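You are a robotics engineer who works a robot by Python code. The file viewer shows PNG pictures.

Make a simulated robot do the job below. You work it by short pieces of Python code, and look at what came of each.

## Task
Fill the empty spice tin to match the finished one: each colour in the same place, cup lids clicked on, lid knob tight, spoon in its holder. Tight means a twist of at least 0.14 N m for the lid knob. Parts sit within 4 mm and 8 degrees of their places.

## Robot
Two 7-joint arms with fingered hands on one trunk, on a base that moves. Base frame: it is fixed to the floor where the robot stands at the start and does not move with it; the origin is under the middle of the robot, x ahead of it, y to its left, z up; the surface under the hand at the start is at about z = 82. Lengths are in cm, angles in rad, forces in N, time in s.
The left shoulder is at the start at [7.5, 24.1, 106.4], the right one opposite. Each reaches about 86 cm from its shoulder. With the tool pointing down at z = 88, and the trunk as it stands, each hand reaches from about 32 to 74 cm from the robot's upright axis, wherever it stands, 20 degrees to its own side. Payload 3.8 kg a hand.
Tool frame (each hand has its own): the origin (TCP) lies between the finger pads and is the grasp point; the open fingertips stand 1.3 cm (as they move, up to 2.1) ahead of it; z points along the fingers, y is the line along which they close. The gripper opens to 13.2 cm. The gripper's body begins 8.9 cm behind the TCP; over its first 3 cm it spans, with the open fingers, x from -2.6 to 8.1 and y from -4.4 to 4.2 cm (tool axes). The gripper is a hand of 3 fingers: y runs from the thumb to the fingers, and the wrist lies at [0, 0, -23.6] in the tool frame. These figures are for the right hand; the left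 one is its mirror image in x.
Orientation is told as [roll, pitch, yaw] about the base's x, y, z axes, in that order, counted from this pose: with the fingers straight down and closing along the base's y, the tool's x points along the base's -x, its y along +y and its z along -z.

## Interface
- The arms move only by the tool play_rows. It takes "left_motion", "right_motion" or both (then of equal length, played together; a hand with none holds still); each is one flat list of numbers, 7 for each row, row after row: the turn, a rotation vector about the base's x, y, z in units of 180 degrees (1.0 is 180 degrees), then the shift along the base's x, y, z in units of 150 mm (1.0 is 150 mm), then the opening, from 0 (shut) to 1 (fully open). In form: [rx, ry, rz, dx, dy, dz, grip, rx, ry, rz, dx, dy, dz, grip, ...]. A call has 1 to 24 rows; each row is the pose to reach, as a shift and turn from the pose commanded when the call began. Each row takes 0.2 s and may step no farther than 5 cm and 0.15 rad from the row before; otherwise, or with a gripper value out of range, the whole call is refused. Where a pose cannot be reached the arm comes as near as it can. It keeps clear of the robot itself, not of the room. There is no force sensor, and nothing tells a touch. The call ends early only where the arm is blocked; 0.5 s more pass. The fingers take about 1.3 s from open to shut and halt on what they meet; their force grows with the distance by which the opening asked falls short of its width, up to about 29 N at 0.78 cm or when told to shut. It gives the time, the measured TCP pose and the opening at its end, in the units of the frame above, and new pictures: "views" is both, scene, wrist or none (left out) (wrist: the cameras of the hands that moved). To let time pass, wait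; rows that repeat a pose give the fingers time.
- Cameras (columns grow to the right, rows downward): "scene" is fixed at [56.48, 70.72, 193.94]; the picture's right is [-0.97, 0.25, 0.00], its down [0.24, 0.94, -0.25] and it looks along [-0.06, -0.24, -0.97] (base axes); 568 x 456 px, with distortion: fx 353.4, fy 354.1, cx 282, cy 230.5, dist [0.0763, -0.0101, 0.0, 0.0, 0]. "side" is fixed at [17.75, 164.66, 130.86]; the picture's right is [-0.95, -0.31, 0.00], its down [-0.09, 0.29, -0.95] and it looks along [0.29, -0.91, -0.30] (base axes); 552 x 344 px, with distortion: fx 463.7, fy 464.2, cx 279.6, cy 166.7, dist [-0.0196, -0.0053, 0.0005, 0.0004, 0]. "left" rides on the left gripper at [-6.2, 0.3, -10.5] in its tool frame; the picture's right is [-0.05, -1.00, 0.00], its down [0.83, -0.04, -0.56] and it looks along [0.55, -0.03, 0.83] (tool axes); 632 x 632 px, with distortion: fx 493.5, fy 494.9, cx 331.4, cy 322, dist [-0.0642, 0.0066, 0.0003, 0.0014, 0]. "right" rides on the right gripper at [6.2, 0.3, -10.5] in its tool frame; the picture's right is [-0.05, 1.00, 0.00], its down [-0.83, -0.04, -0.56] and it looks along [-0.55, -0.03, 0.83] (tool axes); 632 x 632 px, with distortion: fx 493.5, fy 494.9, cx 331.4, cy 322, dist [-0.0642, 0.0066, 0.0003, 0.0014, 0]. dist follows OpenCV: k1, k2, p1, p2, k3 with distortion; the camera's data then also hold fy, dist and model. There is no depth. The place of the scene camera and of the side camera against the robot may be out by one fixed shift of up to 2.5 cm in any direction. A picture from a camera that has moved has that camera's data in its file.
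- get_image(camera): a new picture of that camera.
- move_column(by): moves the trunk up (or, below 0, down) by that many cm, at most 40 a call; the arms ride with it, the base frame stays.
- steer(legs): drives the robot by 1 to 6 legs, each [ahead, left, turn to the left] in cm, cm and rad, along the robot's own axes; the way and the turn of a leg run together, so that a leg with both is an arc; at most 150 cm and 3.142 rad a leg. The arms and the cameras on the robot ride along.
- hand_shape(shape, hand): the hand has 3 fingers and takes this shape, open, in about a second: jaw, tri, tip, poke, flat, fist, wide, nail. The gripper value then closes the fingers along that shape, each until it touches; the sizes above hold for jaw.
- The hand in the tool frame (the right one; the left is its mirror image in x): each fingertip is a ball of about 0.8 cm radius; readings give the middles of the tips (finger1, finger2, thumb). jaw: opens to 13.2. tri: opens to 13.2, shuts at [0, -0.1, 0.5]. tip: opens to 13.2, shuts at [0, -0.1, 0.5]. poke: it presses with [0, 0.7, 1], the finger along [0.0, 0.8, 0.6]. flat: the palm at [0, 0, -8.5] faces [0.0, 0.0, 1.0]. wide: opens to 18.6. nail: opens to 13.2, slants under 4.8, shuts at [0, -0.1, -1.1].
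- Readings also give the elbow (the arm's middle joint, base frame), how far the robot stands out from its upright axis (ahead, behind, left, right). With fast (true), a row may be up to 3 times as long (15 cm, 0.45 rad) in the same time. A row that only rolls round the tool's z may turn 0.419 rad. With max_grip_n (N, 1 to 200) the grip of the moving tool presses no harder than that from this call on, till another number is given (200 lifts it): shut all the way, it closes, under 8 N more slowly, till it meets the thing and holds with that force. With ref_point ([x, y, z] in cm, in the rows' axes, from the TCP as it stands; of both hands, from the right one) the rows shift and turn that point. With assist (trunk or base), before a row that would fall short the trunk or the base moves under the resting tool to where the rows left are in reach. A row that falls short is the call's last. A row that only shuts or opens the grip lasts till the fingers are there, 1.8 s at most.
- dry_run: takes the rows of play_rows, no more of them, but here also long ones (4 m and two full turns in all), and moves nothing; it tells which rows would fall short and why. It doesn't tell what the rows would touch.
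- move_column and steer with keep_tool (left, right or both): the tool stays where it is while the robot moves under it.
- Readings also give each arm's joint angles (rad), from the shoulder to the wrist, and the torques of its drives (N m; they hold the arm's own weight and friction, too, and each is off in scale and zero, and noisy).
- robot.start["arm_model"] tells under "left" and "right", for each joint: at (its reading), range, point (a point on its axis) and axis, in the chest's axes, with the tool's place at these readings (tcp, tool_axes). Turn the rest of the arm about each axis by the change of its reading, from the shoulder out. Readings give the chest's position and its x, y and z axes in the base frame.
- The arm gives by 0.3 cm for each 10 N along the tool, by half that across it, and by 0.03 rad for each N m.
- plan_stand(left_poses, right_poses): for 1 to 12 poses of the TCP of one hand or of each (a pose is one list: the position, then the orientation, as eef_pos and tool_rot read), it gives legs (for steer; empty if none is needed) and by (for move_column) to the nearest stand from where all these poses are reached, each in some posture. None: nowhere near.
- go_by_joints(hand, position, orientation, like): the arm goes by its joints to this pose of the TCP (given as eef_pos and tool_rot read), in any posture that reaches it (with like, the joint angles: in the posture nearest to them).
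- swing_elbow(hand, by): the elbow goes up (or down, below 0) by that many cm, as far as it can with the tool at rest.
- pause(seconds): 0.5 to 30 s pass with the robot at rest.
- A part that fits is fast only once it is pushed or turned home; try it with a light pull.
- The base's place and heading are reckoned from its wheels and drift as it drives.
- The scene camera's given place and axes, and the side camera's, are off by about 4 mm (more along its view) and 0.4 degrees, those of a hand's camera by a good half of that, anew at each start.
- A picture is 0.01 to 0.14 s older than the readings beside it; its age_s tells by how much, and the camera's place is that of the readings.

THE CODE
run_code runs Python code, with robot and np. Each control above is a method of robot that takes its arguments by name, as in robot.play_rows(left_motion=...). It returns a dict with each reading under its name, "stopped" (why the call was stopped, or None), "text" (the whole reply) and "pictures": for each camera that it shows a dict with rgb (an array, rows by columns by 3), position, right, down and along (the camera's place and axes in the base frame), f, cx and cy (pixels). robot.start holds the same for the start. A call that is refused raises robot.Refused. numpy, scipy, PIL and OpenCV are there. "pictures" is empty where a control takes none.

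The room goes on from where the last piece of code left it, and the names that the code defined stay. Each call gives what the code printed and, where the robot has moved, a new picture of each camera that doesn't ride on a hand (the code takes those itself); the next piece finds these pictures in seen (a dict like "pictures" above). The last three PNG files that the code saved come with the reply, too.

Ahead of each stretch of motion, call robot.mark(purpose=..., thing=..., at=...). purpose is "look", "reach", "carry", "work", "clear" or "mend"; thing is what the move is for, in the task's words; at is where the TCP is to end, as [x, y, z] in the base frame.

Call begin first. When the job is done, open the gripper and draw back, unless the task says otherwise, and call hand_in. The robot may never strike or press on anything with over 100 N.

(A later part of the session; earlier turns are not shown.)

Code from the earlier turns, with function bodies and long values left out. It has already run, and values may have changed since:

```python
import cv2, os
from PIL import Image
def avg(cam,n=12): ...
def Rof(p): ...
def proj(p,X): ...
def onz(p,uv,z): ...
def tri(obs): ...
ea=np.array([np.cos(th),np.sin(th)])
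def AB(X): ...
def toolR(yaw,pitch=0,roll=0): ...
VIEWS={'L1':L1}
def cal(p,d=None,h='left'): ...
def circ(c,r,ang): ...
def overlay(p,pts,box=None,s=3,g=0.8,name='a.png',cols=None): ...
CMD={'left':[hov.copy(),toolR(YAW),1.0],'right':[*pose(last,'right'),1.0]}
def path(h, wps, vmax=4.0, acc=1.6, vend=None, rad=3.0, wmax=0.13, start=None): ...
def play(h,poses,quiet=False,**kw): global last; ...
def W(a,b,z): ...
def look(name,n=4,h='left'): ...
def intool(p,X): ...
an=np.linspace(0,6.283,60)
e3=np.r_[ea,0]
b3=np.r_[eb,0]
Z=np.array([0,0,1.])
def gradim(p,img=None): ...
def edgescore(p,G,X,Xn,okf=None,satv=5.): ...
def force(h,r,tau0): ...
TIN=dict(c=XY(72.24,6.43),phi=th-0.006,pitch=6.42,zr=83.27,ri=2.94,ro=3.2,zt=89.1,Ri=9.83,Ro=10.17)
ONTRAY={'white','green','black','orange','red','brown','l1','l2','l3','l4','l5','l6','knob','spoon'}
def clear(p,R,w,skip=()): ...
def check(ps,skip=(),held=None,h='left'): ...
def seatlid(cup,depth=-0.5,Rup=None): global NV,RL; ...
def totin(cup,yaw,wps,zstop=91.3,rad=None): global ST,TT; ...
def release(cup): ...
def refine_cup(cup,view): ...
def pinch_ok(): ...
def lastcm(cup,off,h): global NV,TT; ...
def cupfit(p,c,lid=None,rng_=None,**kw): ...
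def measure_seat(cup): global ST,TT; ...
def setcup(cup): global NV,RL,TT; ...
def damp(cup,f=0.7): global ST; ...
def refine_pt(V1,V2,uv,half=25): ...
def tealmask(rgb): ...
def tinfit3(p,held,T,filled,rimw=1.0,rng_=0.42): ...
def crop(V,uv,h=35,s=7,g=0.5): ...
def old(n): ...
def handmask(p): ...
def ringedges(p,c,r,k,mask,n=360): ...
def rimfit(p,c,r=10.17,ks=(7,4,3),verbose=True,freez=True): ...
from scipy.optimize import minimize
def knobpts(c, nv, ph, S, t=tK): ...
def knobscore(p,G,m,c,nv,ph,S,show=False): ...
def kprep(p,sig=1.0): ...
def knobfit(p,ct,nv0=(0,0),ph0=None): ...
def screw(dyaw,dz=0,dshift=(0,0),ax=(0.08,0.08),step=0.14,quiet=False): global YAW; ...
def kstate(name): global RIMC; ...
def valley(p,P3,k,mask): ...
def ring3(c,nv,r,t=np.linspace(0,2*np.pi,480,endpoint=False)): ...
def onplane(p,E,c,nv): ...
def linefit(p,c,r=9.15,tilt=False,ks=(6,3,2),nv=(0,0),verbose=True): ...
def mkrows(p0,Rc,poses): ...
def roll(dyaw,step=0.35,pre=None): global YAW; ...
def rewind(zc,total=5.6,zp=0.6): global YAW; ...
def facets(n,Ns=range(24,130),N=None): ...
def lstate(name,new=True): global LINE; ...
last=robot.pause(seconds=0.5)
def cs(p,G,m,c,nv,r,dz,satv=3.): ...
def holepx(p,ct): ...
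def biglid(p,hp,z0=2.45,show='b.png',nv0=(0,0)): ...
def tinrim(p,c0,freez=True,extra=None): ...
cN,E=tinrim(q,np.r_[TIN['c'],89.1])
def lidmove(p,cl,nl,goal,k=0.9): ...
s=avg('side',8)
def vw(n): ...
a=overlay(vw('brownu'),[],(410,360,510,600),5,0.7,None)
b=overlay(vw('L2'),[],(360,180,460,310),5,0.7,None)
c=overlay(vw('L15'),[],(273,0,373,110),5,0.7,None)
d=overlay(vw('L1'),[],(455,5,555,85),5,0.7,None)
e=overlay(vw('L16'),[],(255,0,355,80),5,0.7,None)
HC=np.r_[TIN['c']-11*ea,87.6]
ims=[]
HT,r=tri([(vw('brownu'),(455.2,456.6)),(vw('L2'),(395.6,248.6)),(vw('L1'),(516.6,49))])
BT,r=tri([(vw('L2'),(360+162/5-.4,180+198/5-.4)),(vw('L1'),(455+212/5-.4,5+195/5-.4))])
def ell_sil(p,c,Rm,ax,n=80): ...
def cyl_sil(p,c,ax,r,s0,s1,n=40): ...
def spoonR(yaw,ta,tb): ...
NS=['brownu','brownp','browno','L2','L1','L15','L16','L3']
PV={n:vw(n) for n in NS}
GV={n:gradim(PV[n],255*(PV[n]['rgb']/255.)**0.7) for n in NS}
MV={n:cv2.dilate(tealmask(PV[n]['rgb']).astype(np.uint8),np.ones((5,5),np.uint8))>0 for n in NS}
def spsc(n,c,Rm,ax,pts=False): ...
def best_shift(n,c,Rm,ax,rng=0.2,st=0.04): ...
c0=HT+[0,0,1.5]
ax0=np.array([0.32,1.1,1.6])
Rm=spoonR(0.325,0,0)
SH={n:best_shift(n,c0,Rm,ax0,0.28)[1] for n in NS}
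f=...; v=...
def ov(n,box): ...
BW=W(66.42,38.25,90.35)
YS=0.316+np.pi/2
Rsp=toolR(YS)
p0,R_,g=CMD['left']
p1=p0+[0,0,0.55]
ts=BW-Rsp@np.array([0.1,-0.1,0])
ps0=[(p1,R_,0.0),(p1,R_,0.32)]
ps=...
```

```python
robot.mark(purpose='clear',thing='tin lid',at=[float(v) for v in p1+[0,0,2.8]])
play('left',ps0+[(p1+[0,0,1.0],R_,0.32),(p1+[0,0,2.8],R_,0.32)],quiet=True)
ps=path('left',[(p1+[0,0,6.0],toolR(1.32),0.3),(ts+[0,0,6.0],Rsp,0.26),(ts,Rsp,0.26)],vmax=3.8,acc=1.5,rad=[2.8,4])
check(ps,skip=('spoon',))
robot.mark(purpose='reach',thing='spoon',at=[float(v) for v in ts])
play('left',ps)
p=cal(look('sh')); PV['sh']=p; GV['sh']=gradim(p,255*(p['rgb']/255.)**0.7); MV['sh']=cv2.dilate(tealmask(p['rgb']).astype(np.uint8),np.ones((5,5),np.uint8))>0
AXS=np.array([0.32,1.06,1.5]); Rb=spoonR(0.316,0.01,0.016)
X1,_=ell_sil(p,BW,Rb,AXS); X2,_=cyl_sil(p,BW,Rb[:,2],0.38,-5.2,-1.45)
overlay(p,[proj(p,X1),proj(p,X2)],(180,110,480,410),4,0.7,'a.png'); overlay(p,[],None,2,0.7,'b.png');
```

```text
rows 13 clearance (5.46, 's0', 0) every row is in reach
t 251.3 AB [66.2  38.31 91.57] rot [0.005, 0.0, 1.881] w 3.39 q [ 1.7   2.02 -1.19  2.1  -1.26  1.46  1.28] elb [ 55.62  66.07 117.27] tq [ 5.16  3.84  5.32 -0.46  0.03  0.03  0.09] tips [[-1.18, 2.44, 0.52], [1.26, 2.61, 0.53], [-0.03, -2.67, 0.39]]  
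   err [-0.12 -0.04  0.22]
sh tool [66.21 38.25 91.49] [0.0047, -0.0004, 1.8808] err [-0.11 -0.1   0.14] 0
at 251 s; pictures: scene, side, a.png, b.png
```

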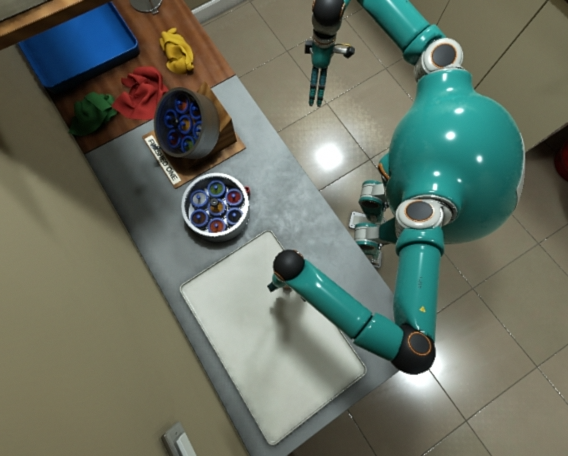

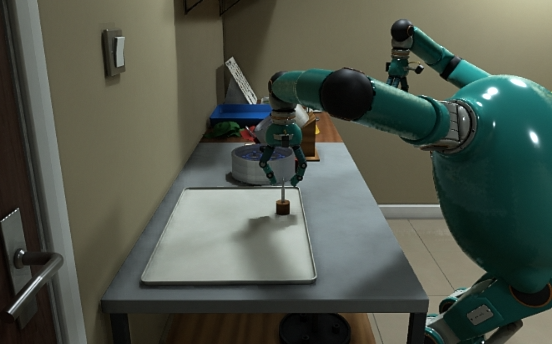

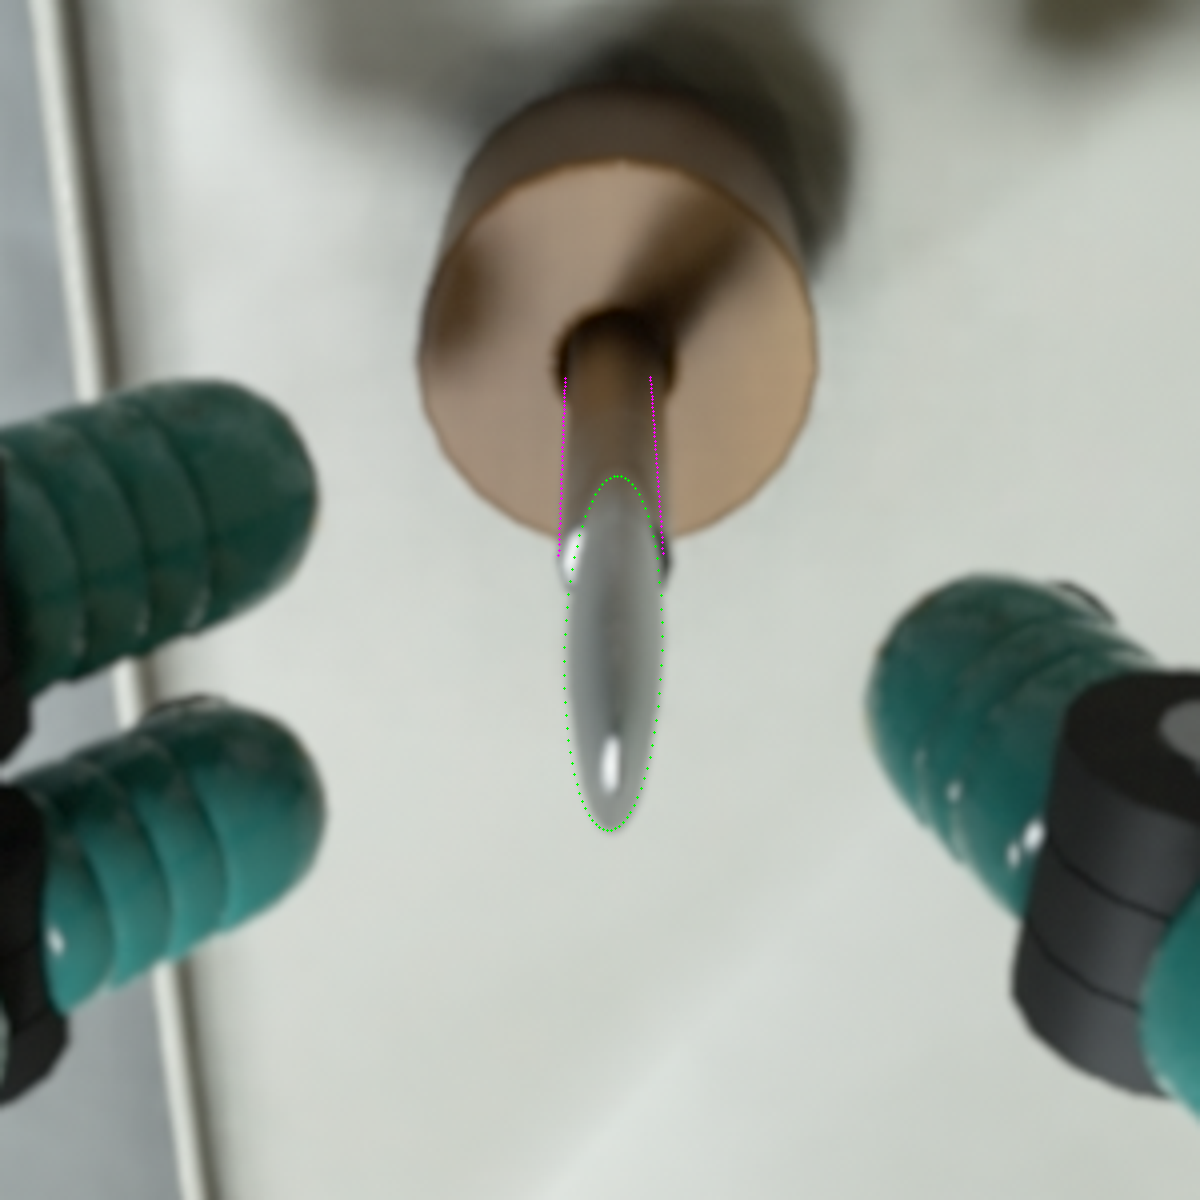

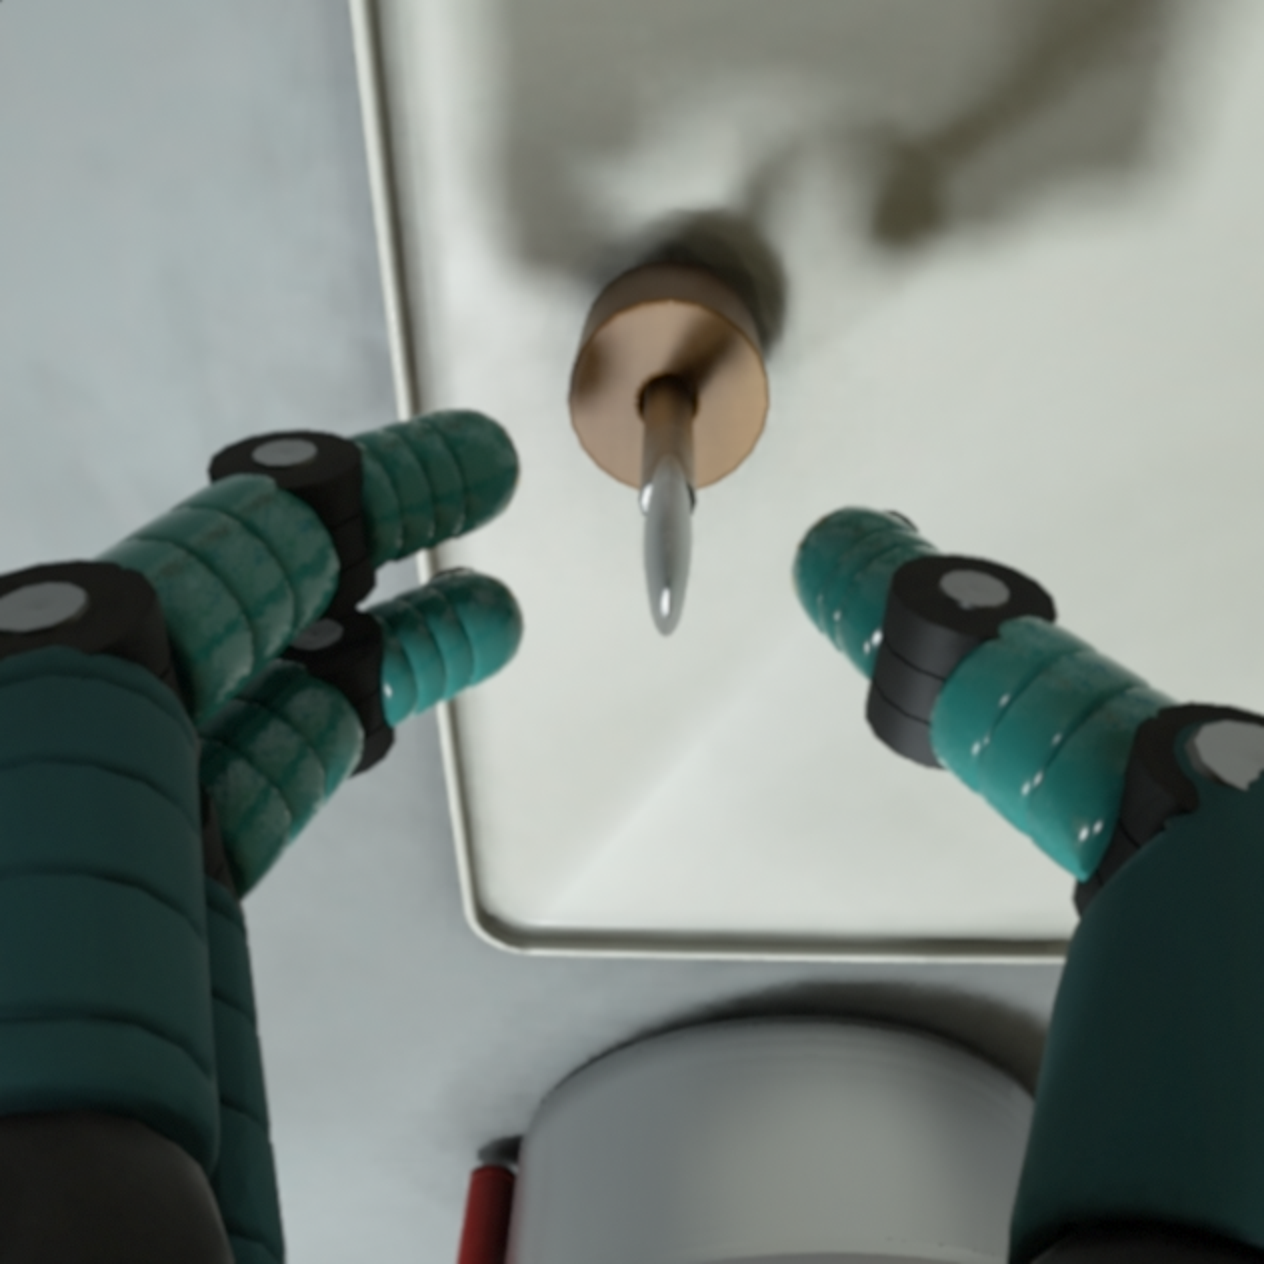

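```python
it=intool(p,BW); print(it)
p0,R_,g=CMD['left']; tg=p0+R_@np.array([(it[0]-0.1)*0.8,(it[1]-0.05)*0.8,it[2]-0.8])
robot.mark(purpose='reach',thing='spoon',at=[float(v) for v in tg])
play('left',[(tg,R_,0.17),(tg,R_,0.17),(tg,R_,0.0),(tg,R_,0.0)],max_grip_n=7)
p=cal(look('sg'))
def spoonfit(p,ct,R0s=None,hl=(-5.0,-1.6),show='a.png',hidden=None):
    G=gradim(p,255*(p['rgb']/255.)**0.7); M=cv2.dilate(tealmask(p['rgb']).astype(np.uint8),np.ones((5,5),np.uint8))>0
    T,R=p['tool']; c0=T+R@np.asarray(ct)
    def sc(v,pts=False):
        Rm=spoonR(*v[3:6]); tot=0; out=[]
        L=[ell_sil(p,v[:3],Rm,AXS),cyl_sil(p,v[:3],Rm[:,2],0.39,hl[0],hl[1],40)]
        for X_,Xn in L:
            uv=proj(p,X_); ok=~M[np.clip(uv[:,1].astype(int),0,631),np.clip(uv[:,0].astype(int),0,631)]; tot+=(edgescore(p,G,X_,Xn,satv=2.)*ok).sum(); out.append(uv[ok])
        return out if pts else tot
    res=[]; rng=np.random.default_rng(0); y0=np.array([0.316,0,0]) if R0s is None else np.array(R0s)
    cands=[np.r_[c0+rng.normal(size=3)*[.08,.08,.08],y0+rng.normal(size=3)*[.05,.03,.03]] for i in range(400)]
    cands=sorted(cands,key=lambda v:-sc(v))[:5]
    for x0 in cands:
        s=minimize(lambda v:-sc(v)+((intool(p,v[:3])[2]-ct[2])/0.15)**2*2,x0,method='Nelder-Mead',options=dict(initial_simplex=x0+np.vstack([np.zeros(6),np.diag([.03,.03,.05,.03,.01,.01])]),maxfev=600,xatol=1e-3,fatol=0.05)); res.append((s.fun,s.x))
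    res.sort(key=lambda r:r[0]); v=res[0][1]
    for f,w in res[:3]: print('spoon',AB(w[:3]),'tool',intool(p,w[:3]).round(2).tolist(),'yaw,ta,tb',w[3:].round(3).tolist(),round(-f))
    if show: overlay(p,sc(v,True),(180,110,480,410),4,0.7,show)
    return v
vs=spoonfit(p,(0.1,0.05,0.8))
```

```text
[-0.01 -0.22  1.14]
t 253.3 AB [66.52 38.42 91.16] rot [0.003, 0.0, 1.881] w 0.27 q [ 1.7   2.02 -1.2   2.1  -1.27  1.45  1.27] elb [ 55.62  66.07 117.27] tq [ 5.42  4.21  5.4  -0.98  0.1   0.08  0.05] tips [[-1.21, 1.02, 0.44], [1.27, 0.97, 0.51], [0.02, -0.95, 0.36]]  
   err [-0.02 -0.01  0.15]
sg tool [66.44 38.4  91.15] [0.0031, -0.0, 1.8791] err [-0.1  -0.03  0.13] 1
spoon [66.45 38.3  90.37] tool [0.1, -0.02, 0.78] yaw,ta,tb [0.271, -0.013, 0.022] 217
spoon [66.44 38.23 90.28] tool [0.17, -0.01, 0.87] yaw,ta,tb [0.276, -0.018, -0.031] 216
spoon [66.46 38.26 90.34] tool [0.14, -0.03, 0.8] yaw,ta,tb [0.247, -0.008, 0.001] 216
at 253 s; pictures: scene, side, a.png
```

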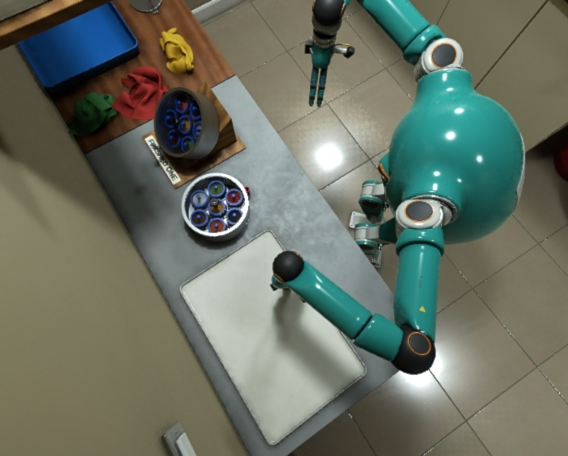

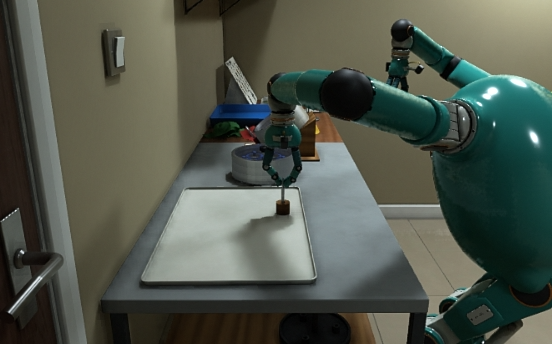

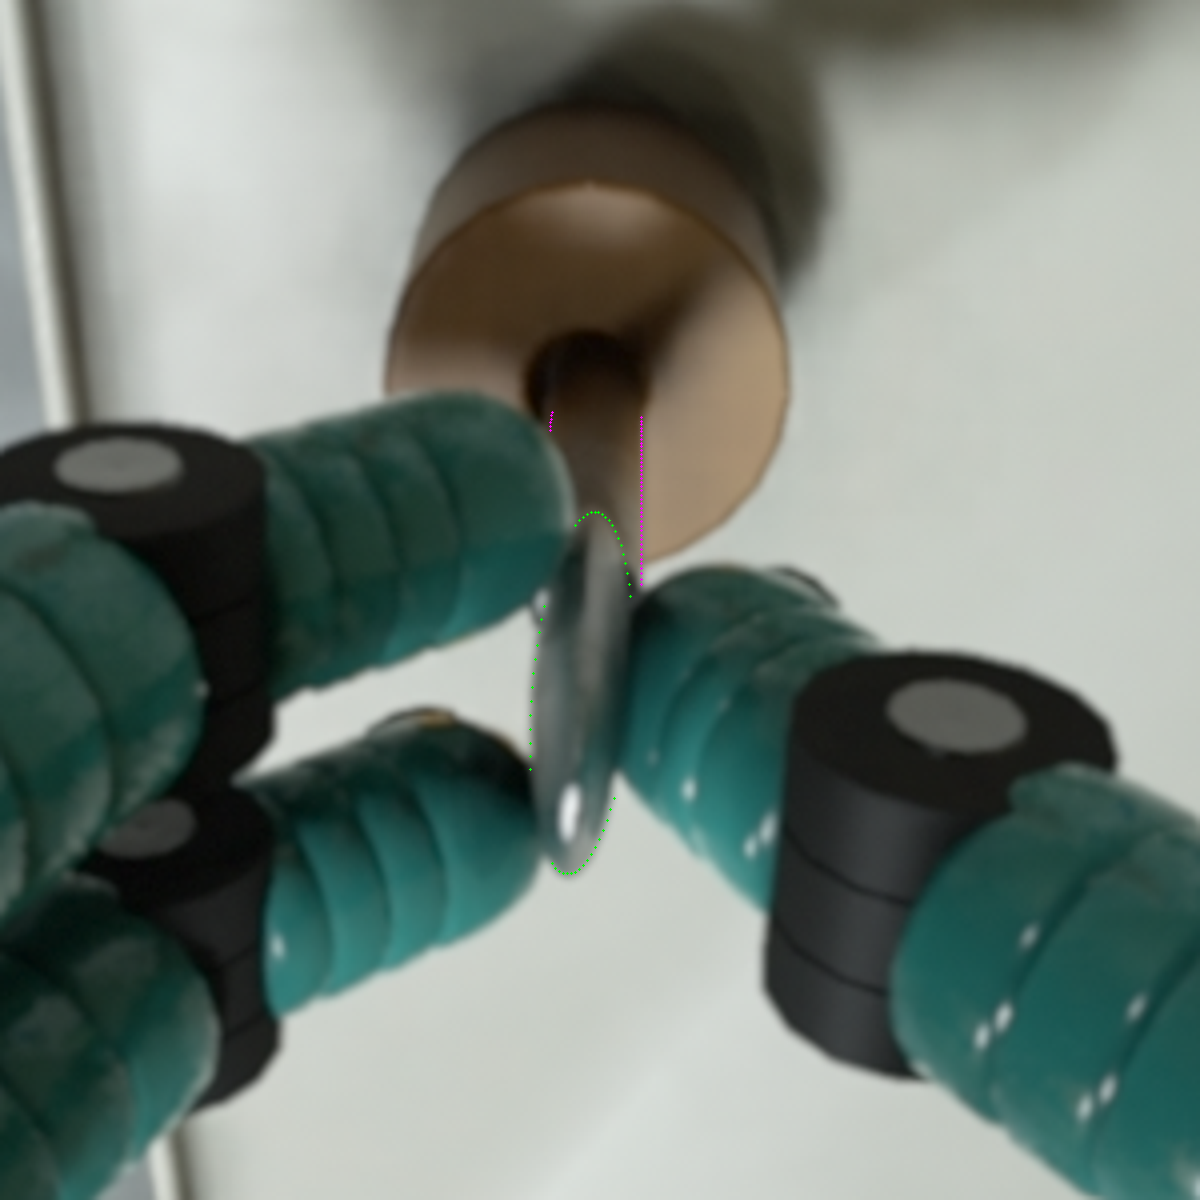

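```python
H0=onz(vw('L3'),(253,514.2),87.5); print('holder from L3',AB(H0))
HC=np.r_[cN[:2]-11.0*ea,87.5]; print(AB(HC))
p0,R_,g=CMD['left']
thh=HC-R_@np.array([0.12,-0.02,0]); thh[2]=98.2
ps=[(p0+[0,0,dz],R_,0) for dz in (0.6,1.7,3.1)]
ps+=path('left',[(p0+[0,0,7.8],R_,0),(thh+[0,0,0.9]+W(-0.3,3.0,0),R_,0),(thh,R_,0)],vmax=3.2,acc=1.2,rad=[3.6,2.5],start=ps[-1])
for q_ in ps: print(AB(q_[0]),round(np.linalg.norm(q_[0][:2]-cN[:2])-10.17-0.4,2),end=' ')
ONTRAY.discard('spoon') if isinstance(ONTRAY,set) else ONTRAY.remove('spoon')
check(ps)
robot.mark(purpose='carry',thing='spoon',at=[float(v) for v in thh])
play('left',ps)
p=cal(look('so'))
overlay(p,[proj(p,circ(HC,0.83,an))],(230,70,430,350),4,0.7,'a.png'); overlay(p,[],None,2,0.7,'b.png');
s=avg('side',8); Image.fromarray(overlay(s,[],(275,112,320,182),16,0.7,None)).save('c.png')
```

```text
holder from L3 [61.19  7.4  87.5 ]
[61.03  6.3  87.5 ]
[66.54 38.43 91.61] 22.03 [66.54 38.43 92.71] 22.03 [66.54 38.43 94.11] 22.03 [66.54 38.43 95.04] 22.03 [66.47 38.1  97.08] 21.72 [66.   35.74 98.78] 19.48 [65.39 32.71 98.87] 16.67 [64.78 29.69 98.9 ] 13.92 [64.17 26.66 98.93] 11.25 [63.56 23.63 98.96] 8.72 [62.95 20.6  98.99] 6.37 [62.35 17.57 99.02] 4.29 [61.74 14.54 99.05] 2.62 [61.13 11.51 99.08] 1.51 [60.87  8.65 98.78] 0.83 [60.95  6.97 98.37] 0.52 [61.01  6.42 98.2 ] 0.45 rows 17 clearance (7.5, 'tin', 16) every row is in reach
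t 257.1 AB [61.06  6.45 98.26] rot [0.005, -0.002, 1.881] w 0.27 q [ 2.07  0.99 -1.16  1.41 -1.42  1.81  1.69] elb [ 62.    35.55 114.64] tq [16.02  3.87  5.88  0.81  0.05  0.01  0.06] tips [[-1.21, 1.02, 0.44], [1.27, 0.97, 0.51], [0.02, -0.95, 0.36]]  
   err [0.05 0.03 0.06]
so tool [60.97  6.49 98.39] [0.0067, 0.0004, 1.8819] err [-0.04  0.07  0.19] 0
at 257 s; pictures: scene, side, a.png, b.png, c.png
```

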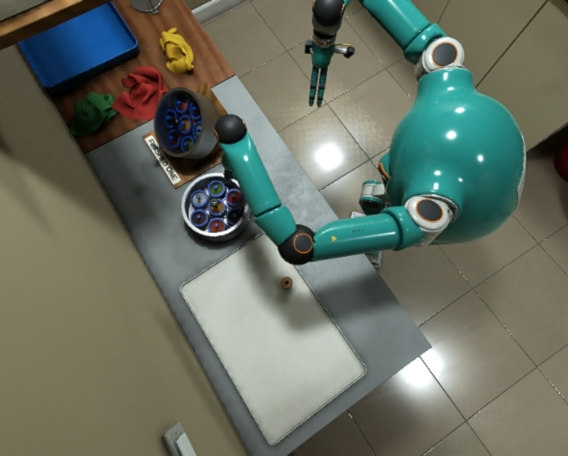

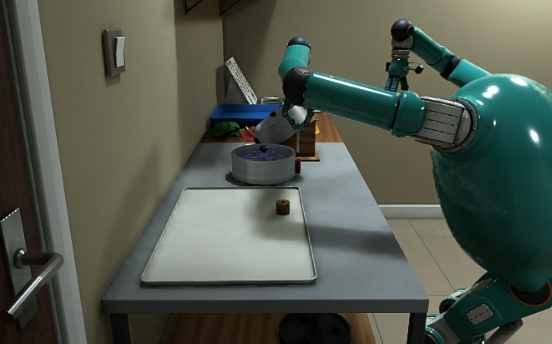

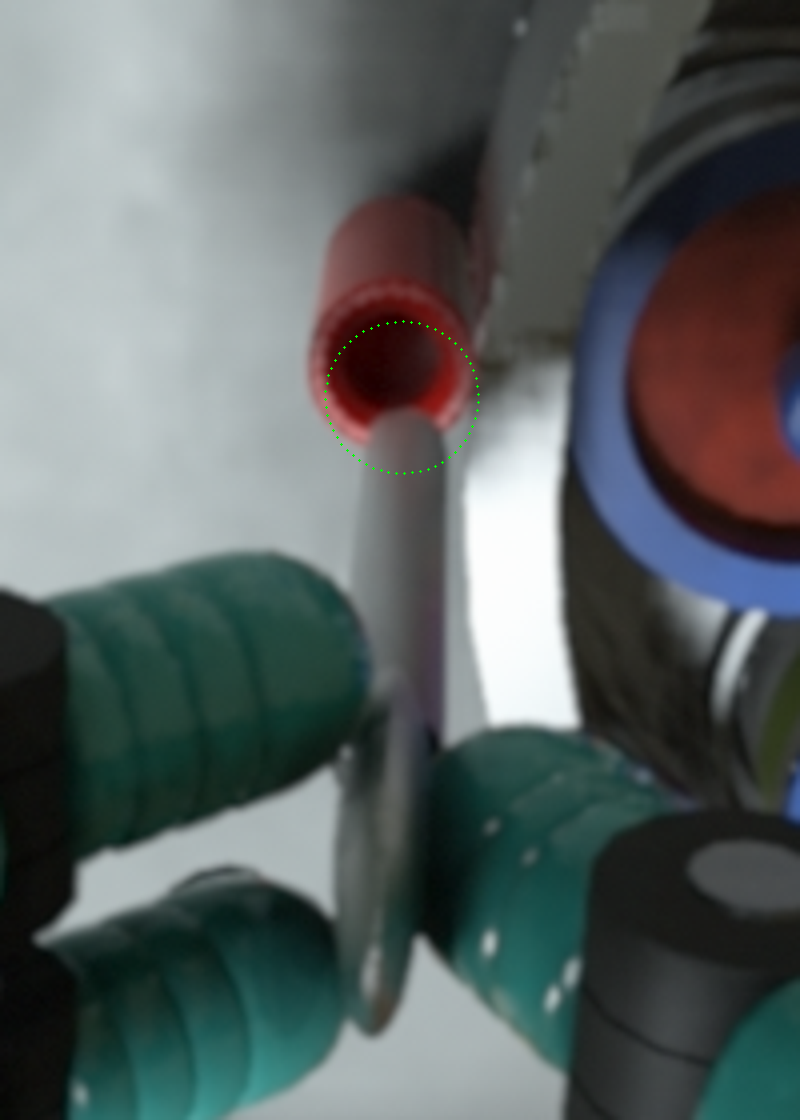

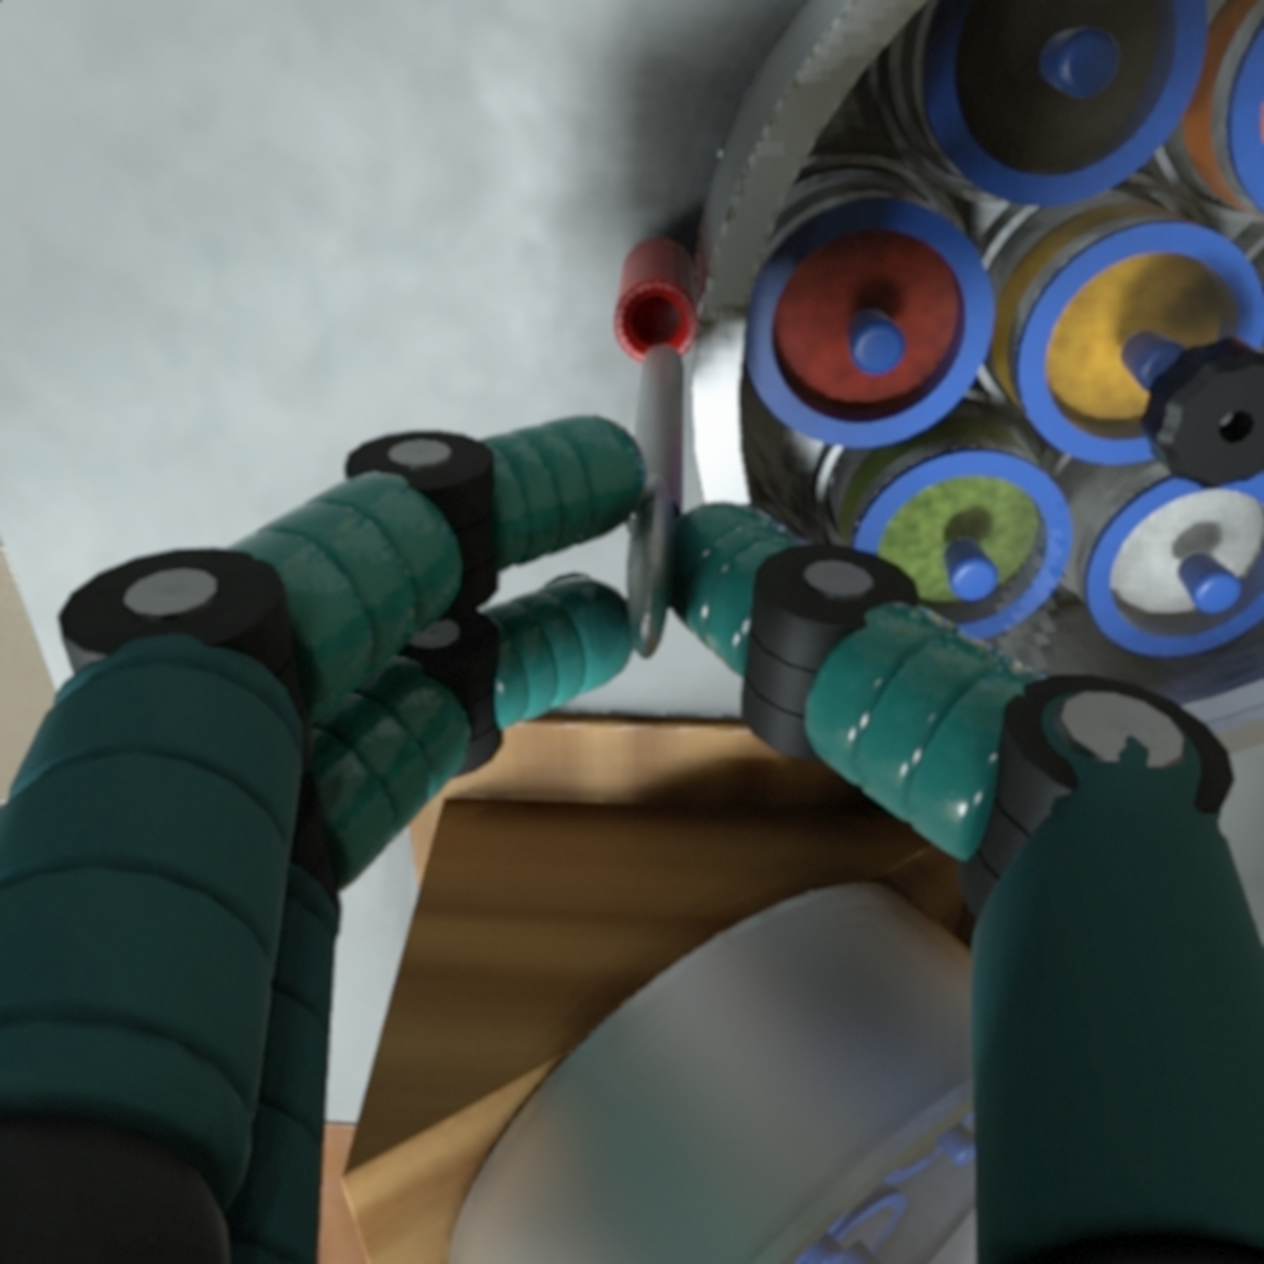

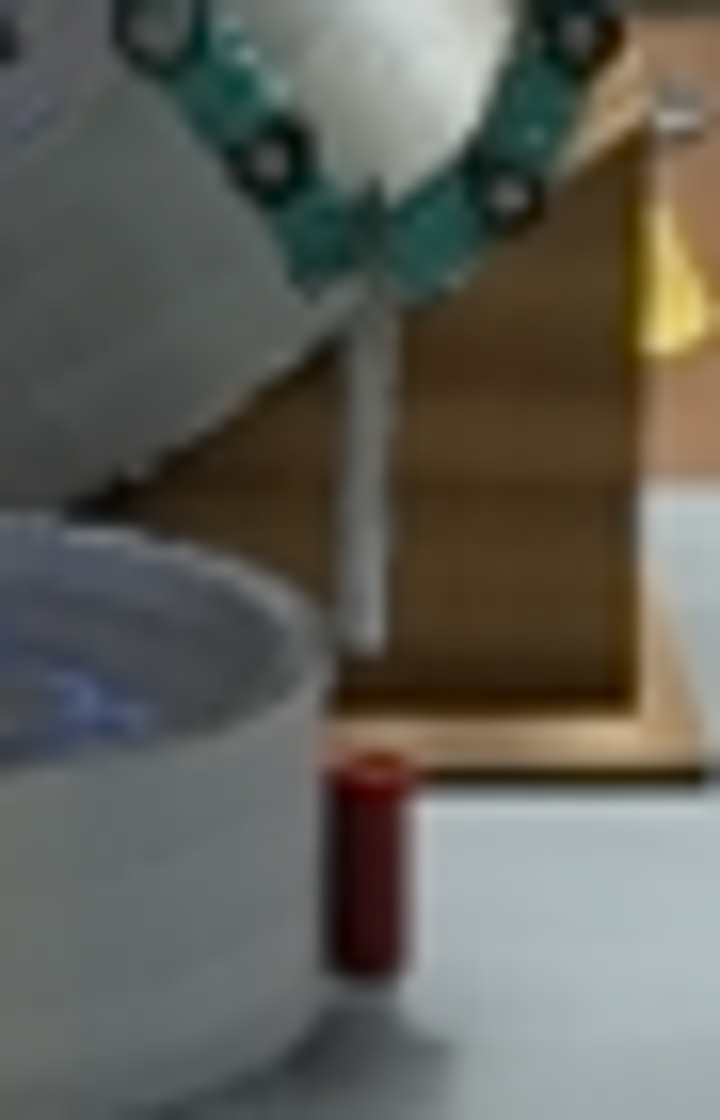

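```python
Hh,r=tri([(vw('L3'),(253,514.2)),(p,(327.4,160.1))]); print('holder',AB(Hh),r)
Hh=onz(p,(327.4,160.1),87.0); print(AB(Hh))
vs=spoonfit(p,(0.1,-0.02,0.78),R0s=(0.27,-0.013,0.0),hl=(-7.6,-1.6),show=None)
Bs=onz(p,(331.1,180.9),vs[2]-8.1); print('handle end',AB(Bs),'bowl',AB(vs[:3]),'tool',intool(p,Bs))
hc=onz(p,(327.4,160.1),87.0)
pts=[proj(p,circ(Hh,0.86,an)),proj(p,circ(Hh-[0,0,0.25],0.52,an)),proj(p,circ(Bs,0.39,an)),proj(p,circ(Hh-[0,0,4.3],0.76,an))]
overlay(p,pts,(290,110,370,210),11,0.7,'a.png');
```

```text
holder [60.94  6.5  86.86] [array([-0.6, -0.1]), array([1. , 0.3])]
[60.9   6.55 87.  ]
spoon [61.02  6.37 97.62] tool [0.11, -0.06, 0.77] yaw,ta,tb [0.212, -0.008, -0.029] 274
spoon [61.02  6.33 97.59] tool [0.15, -0.05, 0.8] yaw,ta,tb [0.211, -0.008, -0.045] 268
spoon [60.99  6.41 97.69] tool [0.08, -0.03, 0.7] yaw,ta,tb [0.313, -0.012, -0.011] 266
handle end [61.08  6.44 89.52] bowl [61.02  6.37 97.62] tool [ 0.04 -0.17  8.86]
at 257 s; pictures: a.png
```

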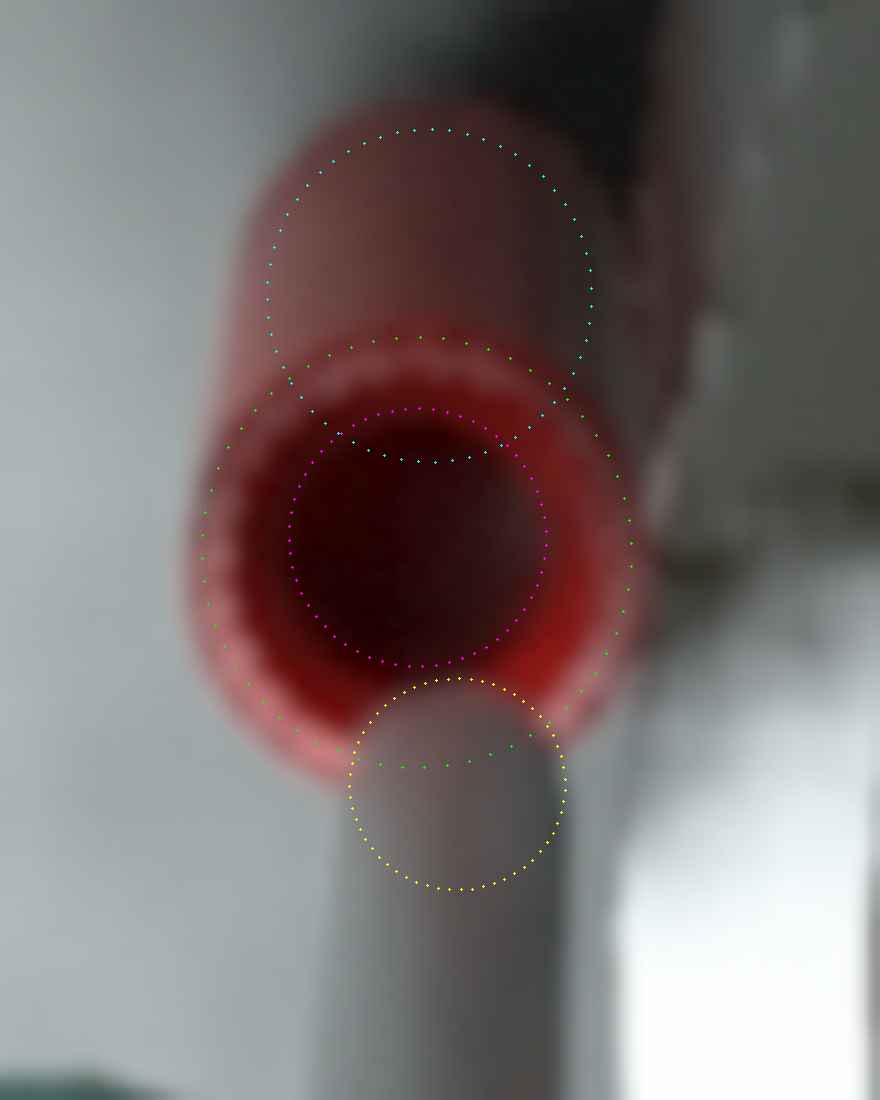

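```python
Hh=onz(p,(327.4,161.1),87.0); d=Hh-Bs; d[2]=0; print(AB(d))
p0,R_,g=CMD['left']; R2=toolR(YS+0.05); L=intool(p,Bs); L[2]=0
base=p0+R_@L-R2@L+d*0.9
tg=base-[0,0,3.5]
robot.mark(purpose='carry',thing='spoon',at=[float(v) for v in base-[0,0,6.4]])
play('left',[(p0+(base-p0)*0.6-[0,0,0.5],toolR(YS+0.025),0)]+[(base-[0,0,dz],R2,0) for dz in (1.3,2.0,2.6,3.1,3.5)])
p=cal(look('si'))
overlay(p,[proj(p,circ(Hh,0.9,an))],(230,70,430,350),4,0.7,'a.png')
s=avg('side',8); Image.fromarray(overlay(s,[],(275,112,320,182),16,0.7,None)).save('c.png')
```

```text
[-0.18  0.07  0.  ]
t 258.8 AB [60.86  6.44 94.76] rot [0.003, 0.001, 1.931] w 0.27 q [ 2.01  0.99 -1.18  1.46 -1.45  1.74  1.75] elb [ 62.5   35.69 113.15] tq [15.64  3.92  6.04  1.04  0.09  0.    0.04] tips [[-1.21, 1.02, 0.44], [1.27, 0.97, 0.51], [0.02, -0.95, 0.36]]  
   err [ 0.02 -0.03  0.06]
si tool [60.78  6.5  94.8 ] [0.0061, 0.0008, 1.9294] err [-0.06  0.03  0.1 ] 2
at 259 s; pictures: scene, side, a.png, c.png
```

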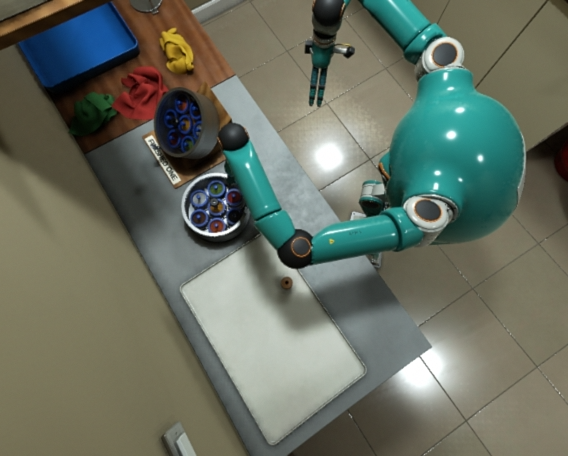

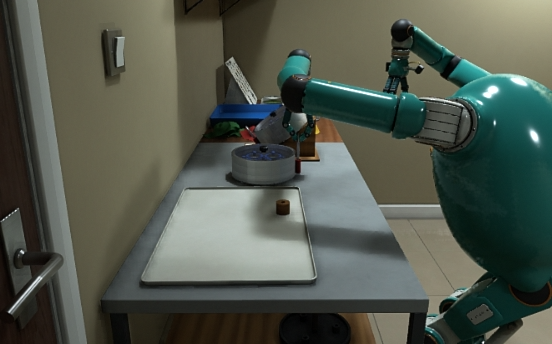

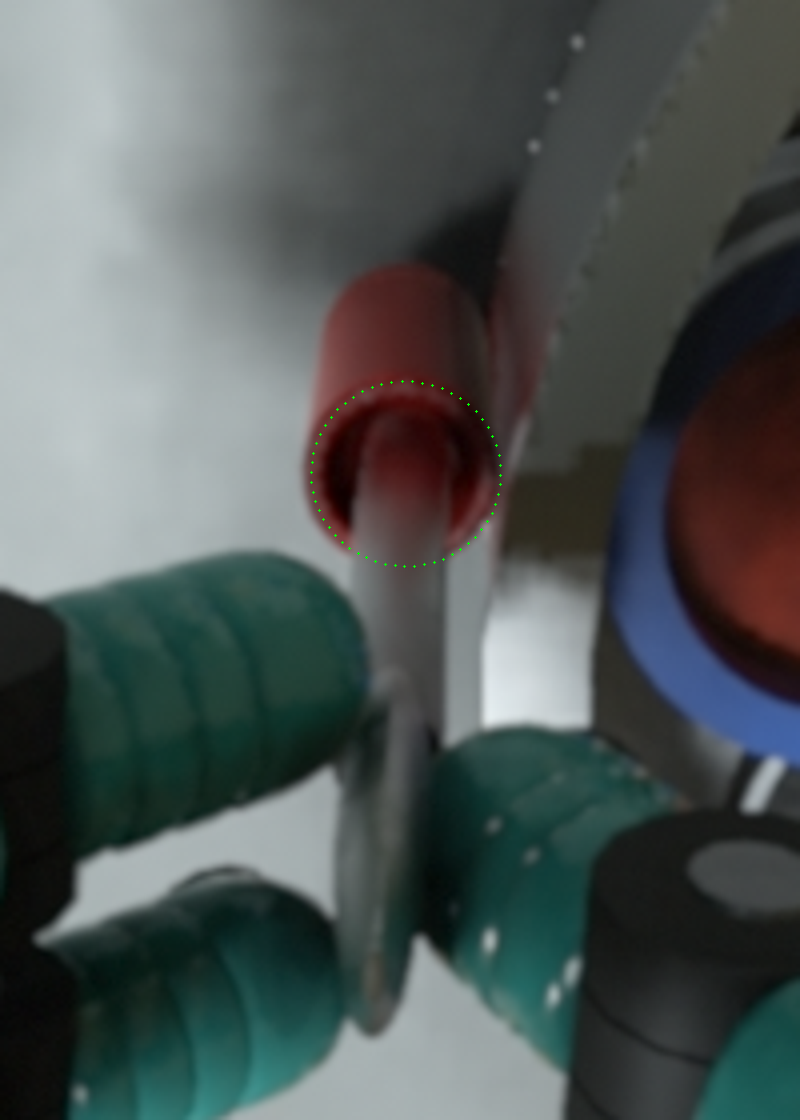

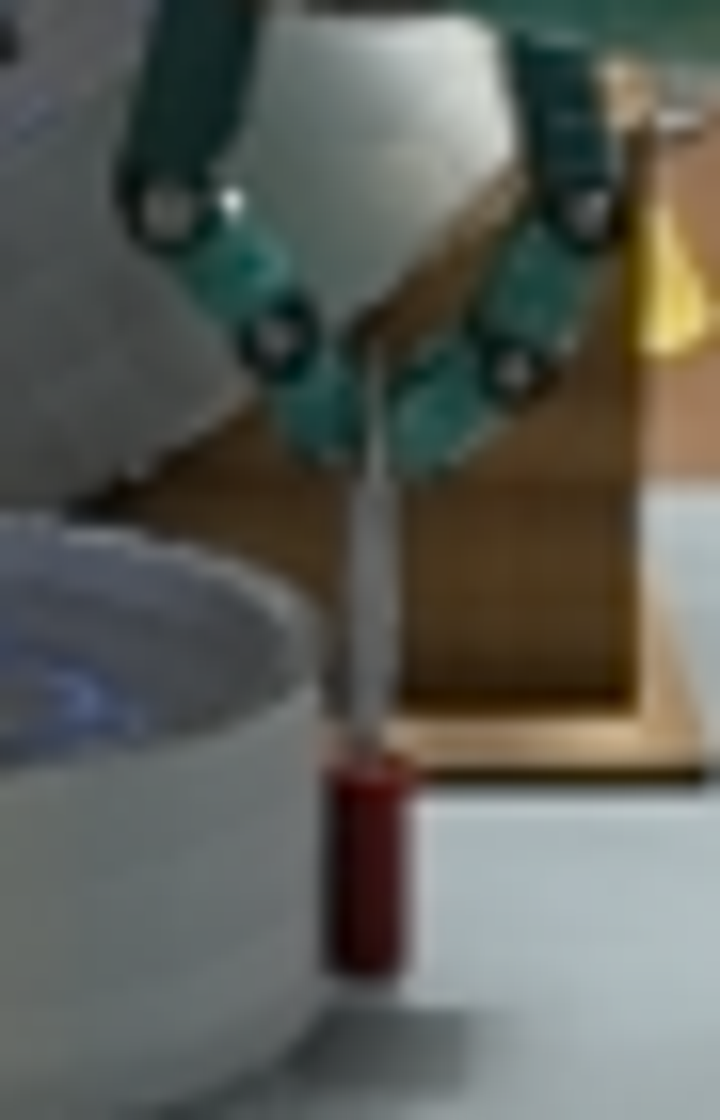

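```python
tau4=np.array(last['left_joint torques'])
p0,R_,g=CMD['left']; tg=p0-[0,0,3.05]
robot.mark(purpose='carry',thing='spoon',at=[float(v) for v in tg])
play('left',[(p0-[0,0,dz],R_,0) for dz in (0.6,1.4,2.1,2.55,2.85,3.05)])
print('F',force('left',last,tau4))
p=cal(look('sd'))
vs=spoonfit(p,(0.1,-0.04,0.7),R0s=(0.31,-0.008,0.0),hl=(-3.8,-1.6),show=None)
a=overlay(cal(VIEWS['si']),[],(250,130,400,350),4,0.7,None); b=overlay(p,[],(250,130,400,350),4,0.7,None); Image.fromarray(np.hstack([a,b])).save('a.png')
s=avg('side',8); Image.fromarray(overlay(s,[],(275,112,320,182),16,0.7,None)).save('c.png')
```

```text
t 260.3 AB [61.01  6.5  91.85] rot [0.003, 0.001, 1.931] w 0.27 q [ 1.99  1.   -1.22  1.49 -1.46  1.68  1.76] elb [ 62.74  36.25 111.93] tq [14.94  3.24  5.66  0.23  0.1   0.08 -0.03] tips [[-1.21, 1.02, 0.44], [1.27, 0.97, 0.51], [0.02, -0.95, 0.36]]  
   err [0.17 0.03 0.2 ]
F [-0.04  0.13 -1.42]
sd tool [61.02  6.38 91.88] [0.0039, 0.0011, 1.9293] err [ 0.18 -0.09  0.23] 0
spoon [61.06  6.28 91.23] tool [0.1, -0.04, 0.65] yaw,ta,tb [0.308, -0.011, 0.061] 174
spoon [61.08  6.23 91.12] tool [0.15, -0.05, 0.76] yaw,ta,tb [0.288, -0.006, 0.036] 168
spoon [61.05  6.31 91.17] tool [0.07, -0.03, 0.7] yaw,ta,tb [0.379, -0.019, -0.084] 166
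at 260 s; pictures: scene, side, a.png, c.png
```

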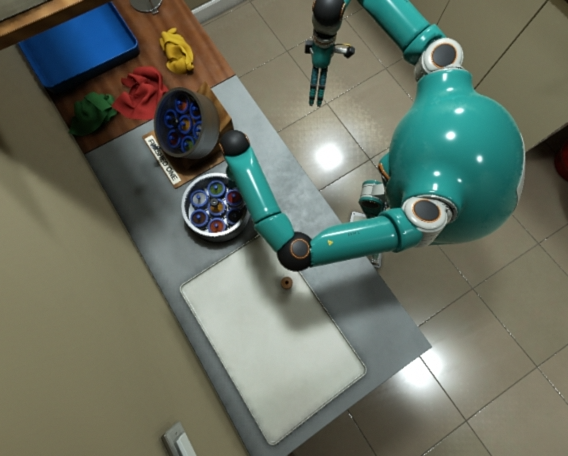

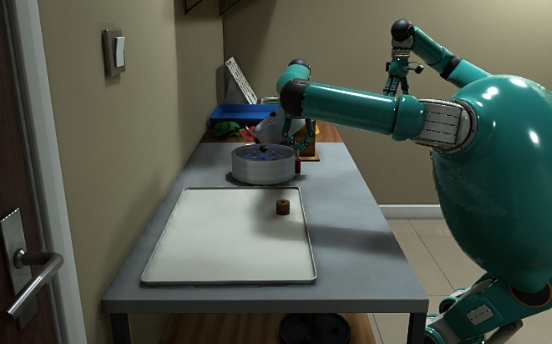

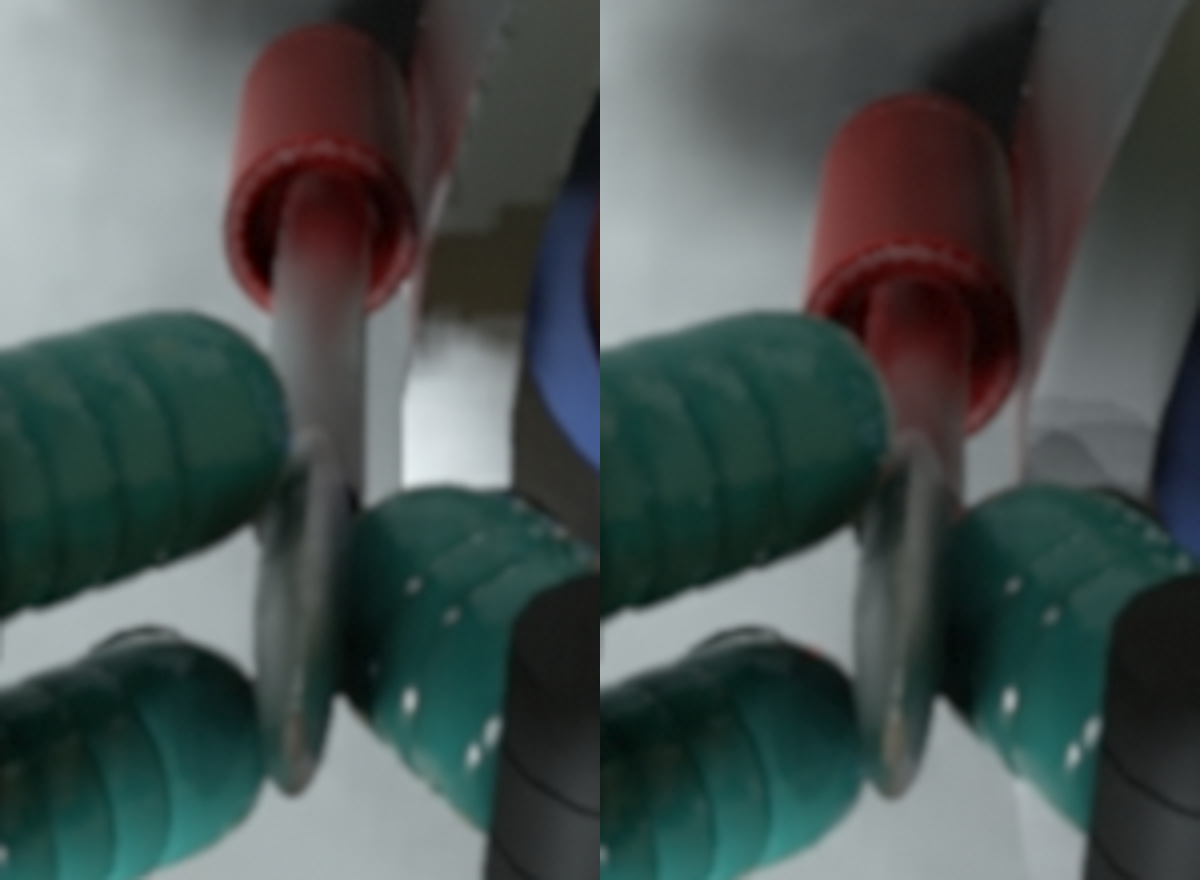

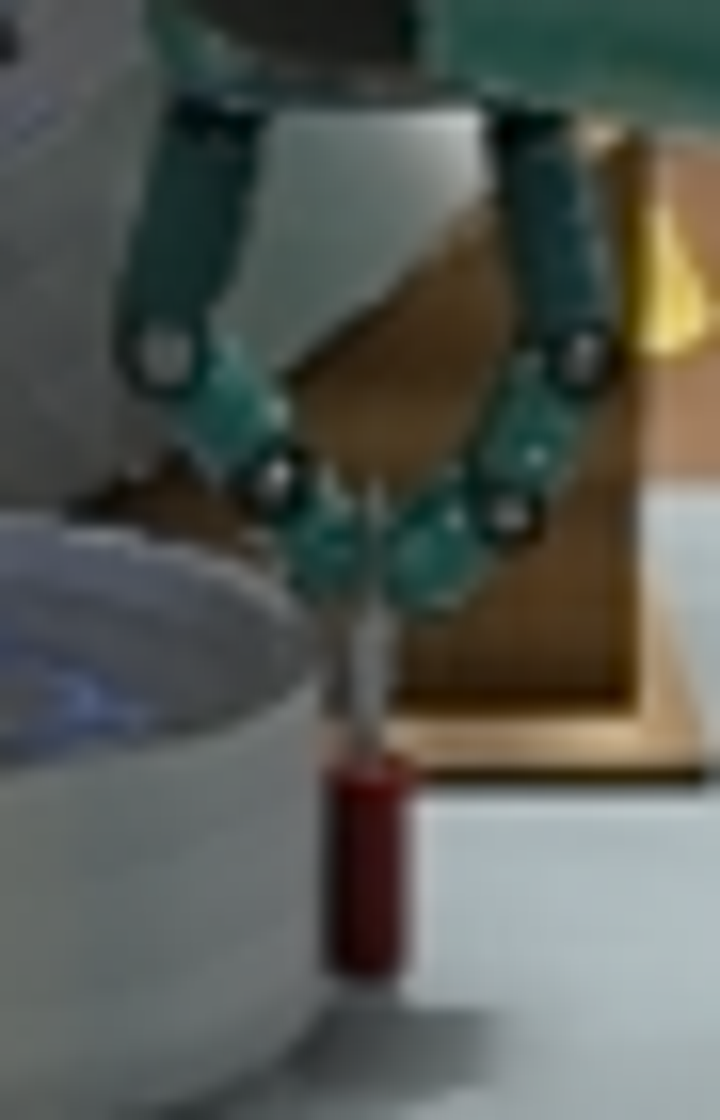

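```python
a=overlay(s,[],(225,95,285,150),10,0.7,None)
b=overlay(cal(VIEWS['whitet']),[],None,1,0.7,None)
Image.fromarray(a).save('a.png')
q19=vw('L19')
# rays in L19
P19=[(200+u/4.5-.4,470+v/4.5-.4) for u,v in [(752,128),(920,305),(1035,478),(1178,636)]]
guess=onz(q19,P19[1],92); print(AB(guess))
ims=[]
for n in VIEWS:
    g_=vw(n); rgb=g_['rgb'].astype(float)
    for zz in (90,):
        G_=onz(q19,P19[1],zz); Y=(G_-g_['position'])@Rof(g_).T; uv=proj(g_,G_)
        if Y[2]>0 and abs(Y[0]/Y[2])<0.75 and abs(Y[1]/Y[2])<0.75 and uv.min()>3 and uv.max()<629:
            u,v_=uv.astype(int); pt=rgb[max(v_-50,0):v_+50,max(u-50,0):u+50]; red=((pt[...,0]>2.3*pt[...,1])&(pt[...,0]>30)).sum()
            if red>60:
                im,o=crop(g_,uv+[15,25],h=75,s=3,g=0.6); im=im.copy(); cv2.putText(im,n,(5,20),0,0.7,(0,0,255),2); ims.append(im); print(n,o,AB(g_['position']),red)
while len(ims)%3: ims.append(np.zeros_like(ims[0]))
Image.fromarray(np.vstack([np.hstack(ims[i:i+3]) for i in range(0,len(ims),3)])).save('c.png')
```

```text
[ 75.5  -11.84  92.  ]
whitet (152, 555) [ 74.53   6.75 100.43] 99
N1 (459, 493) [ 74.37  19.68 109.6 ] 125
at 260 s; pictures: a.png, c.png
```

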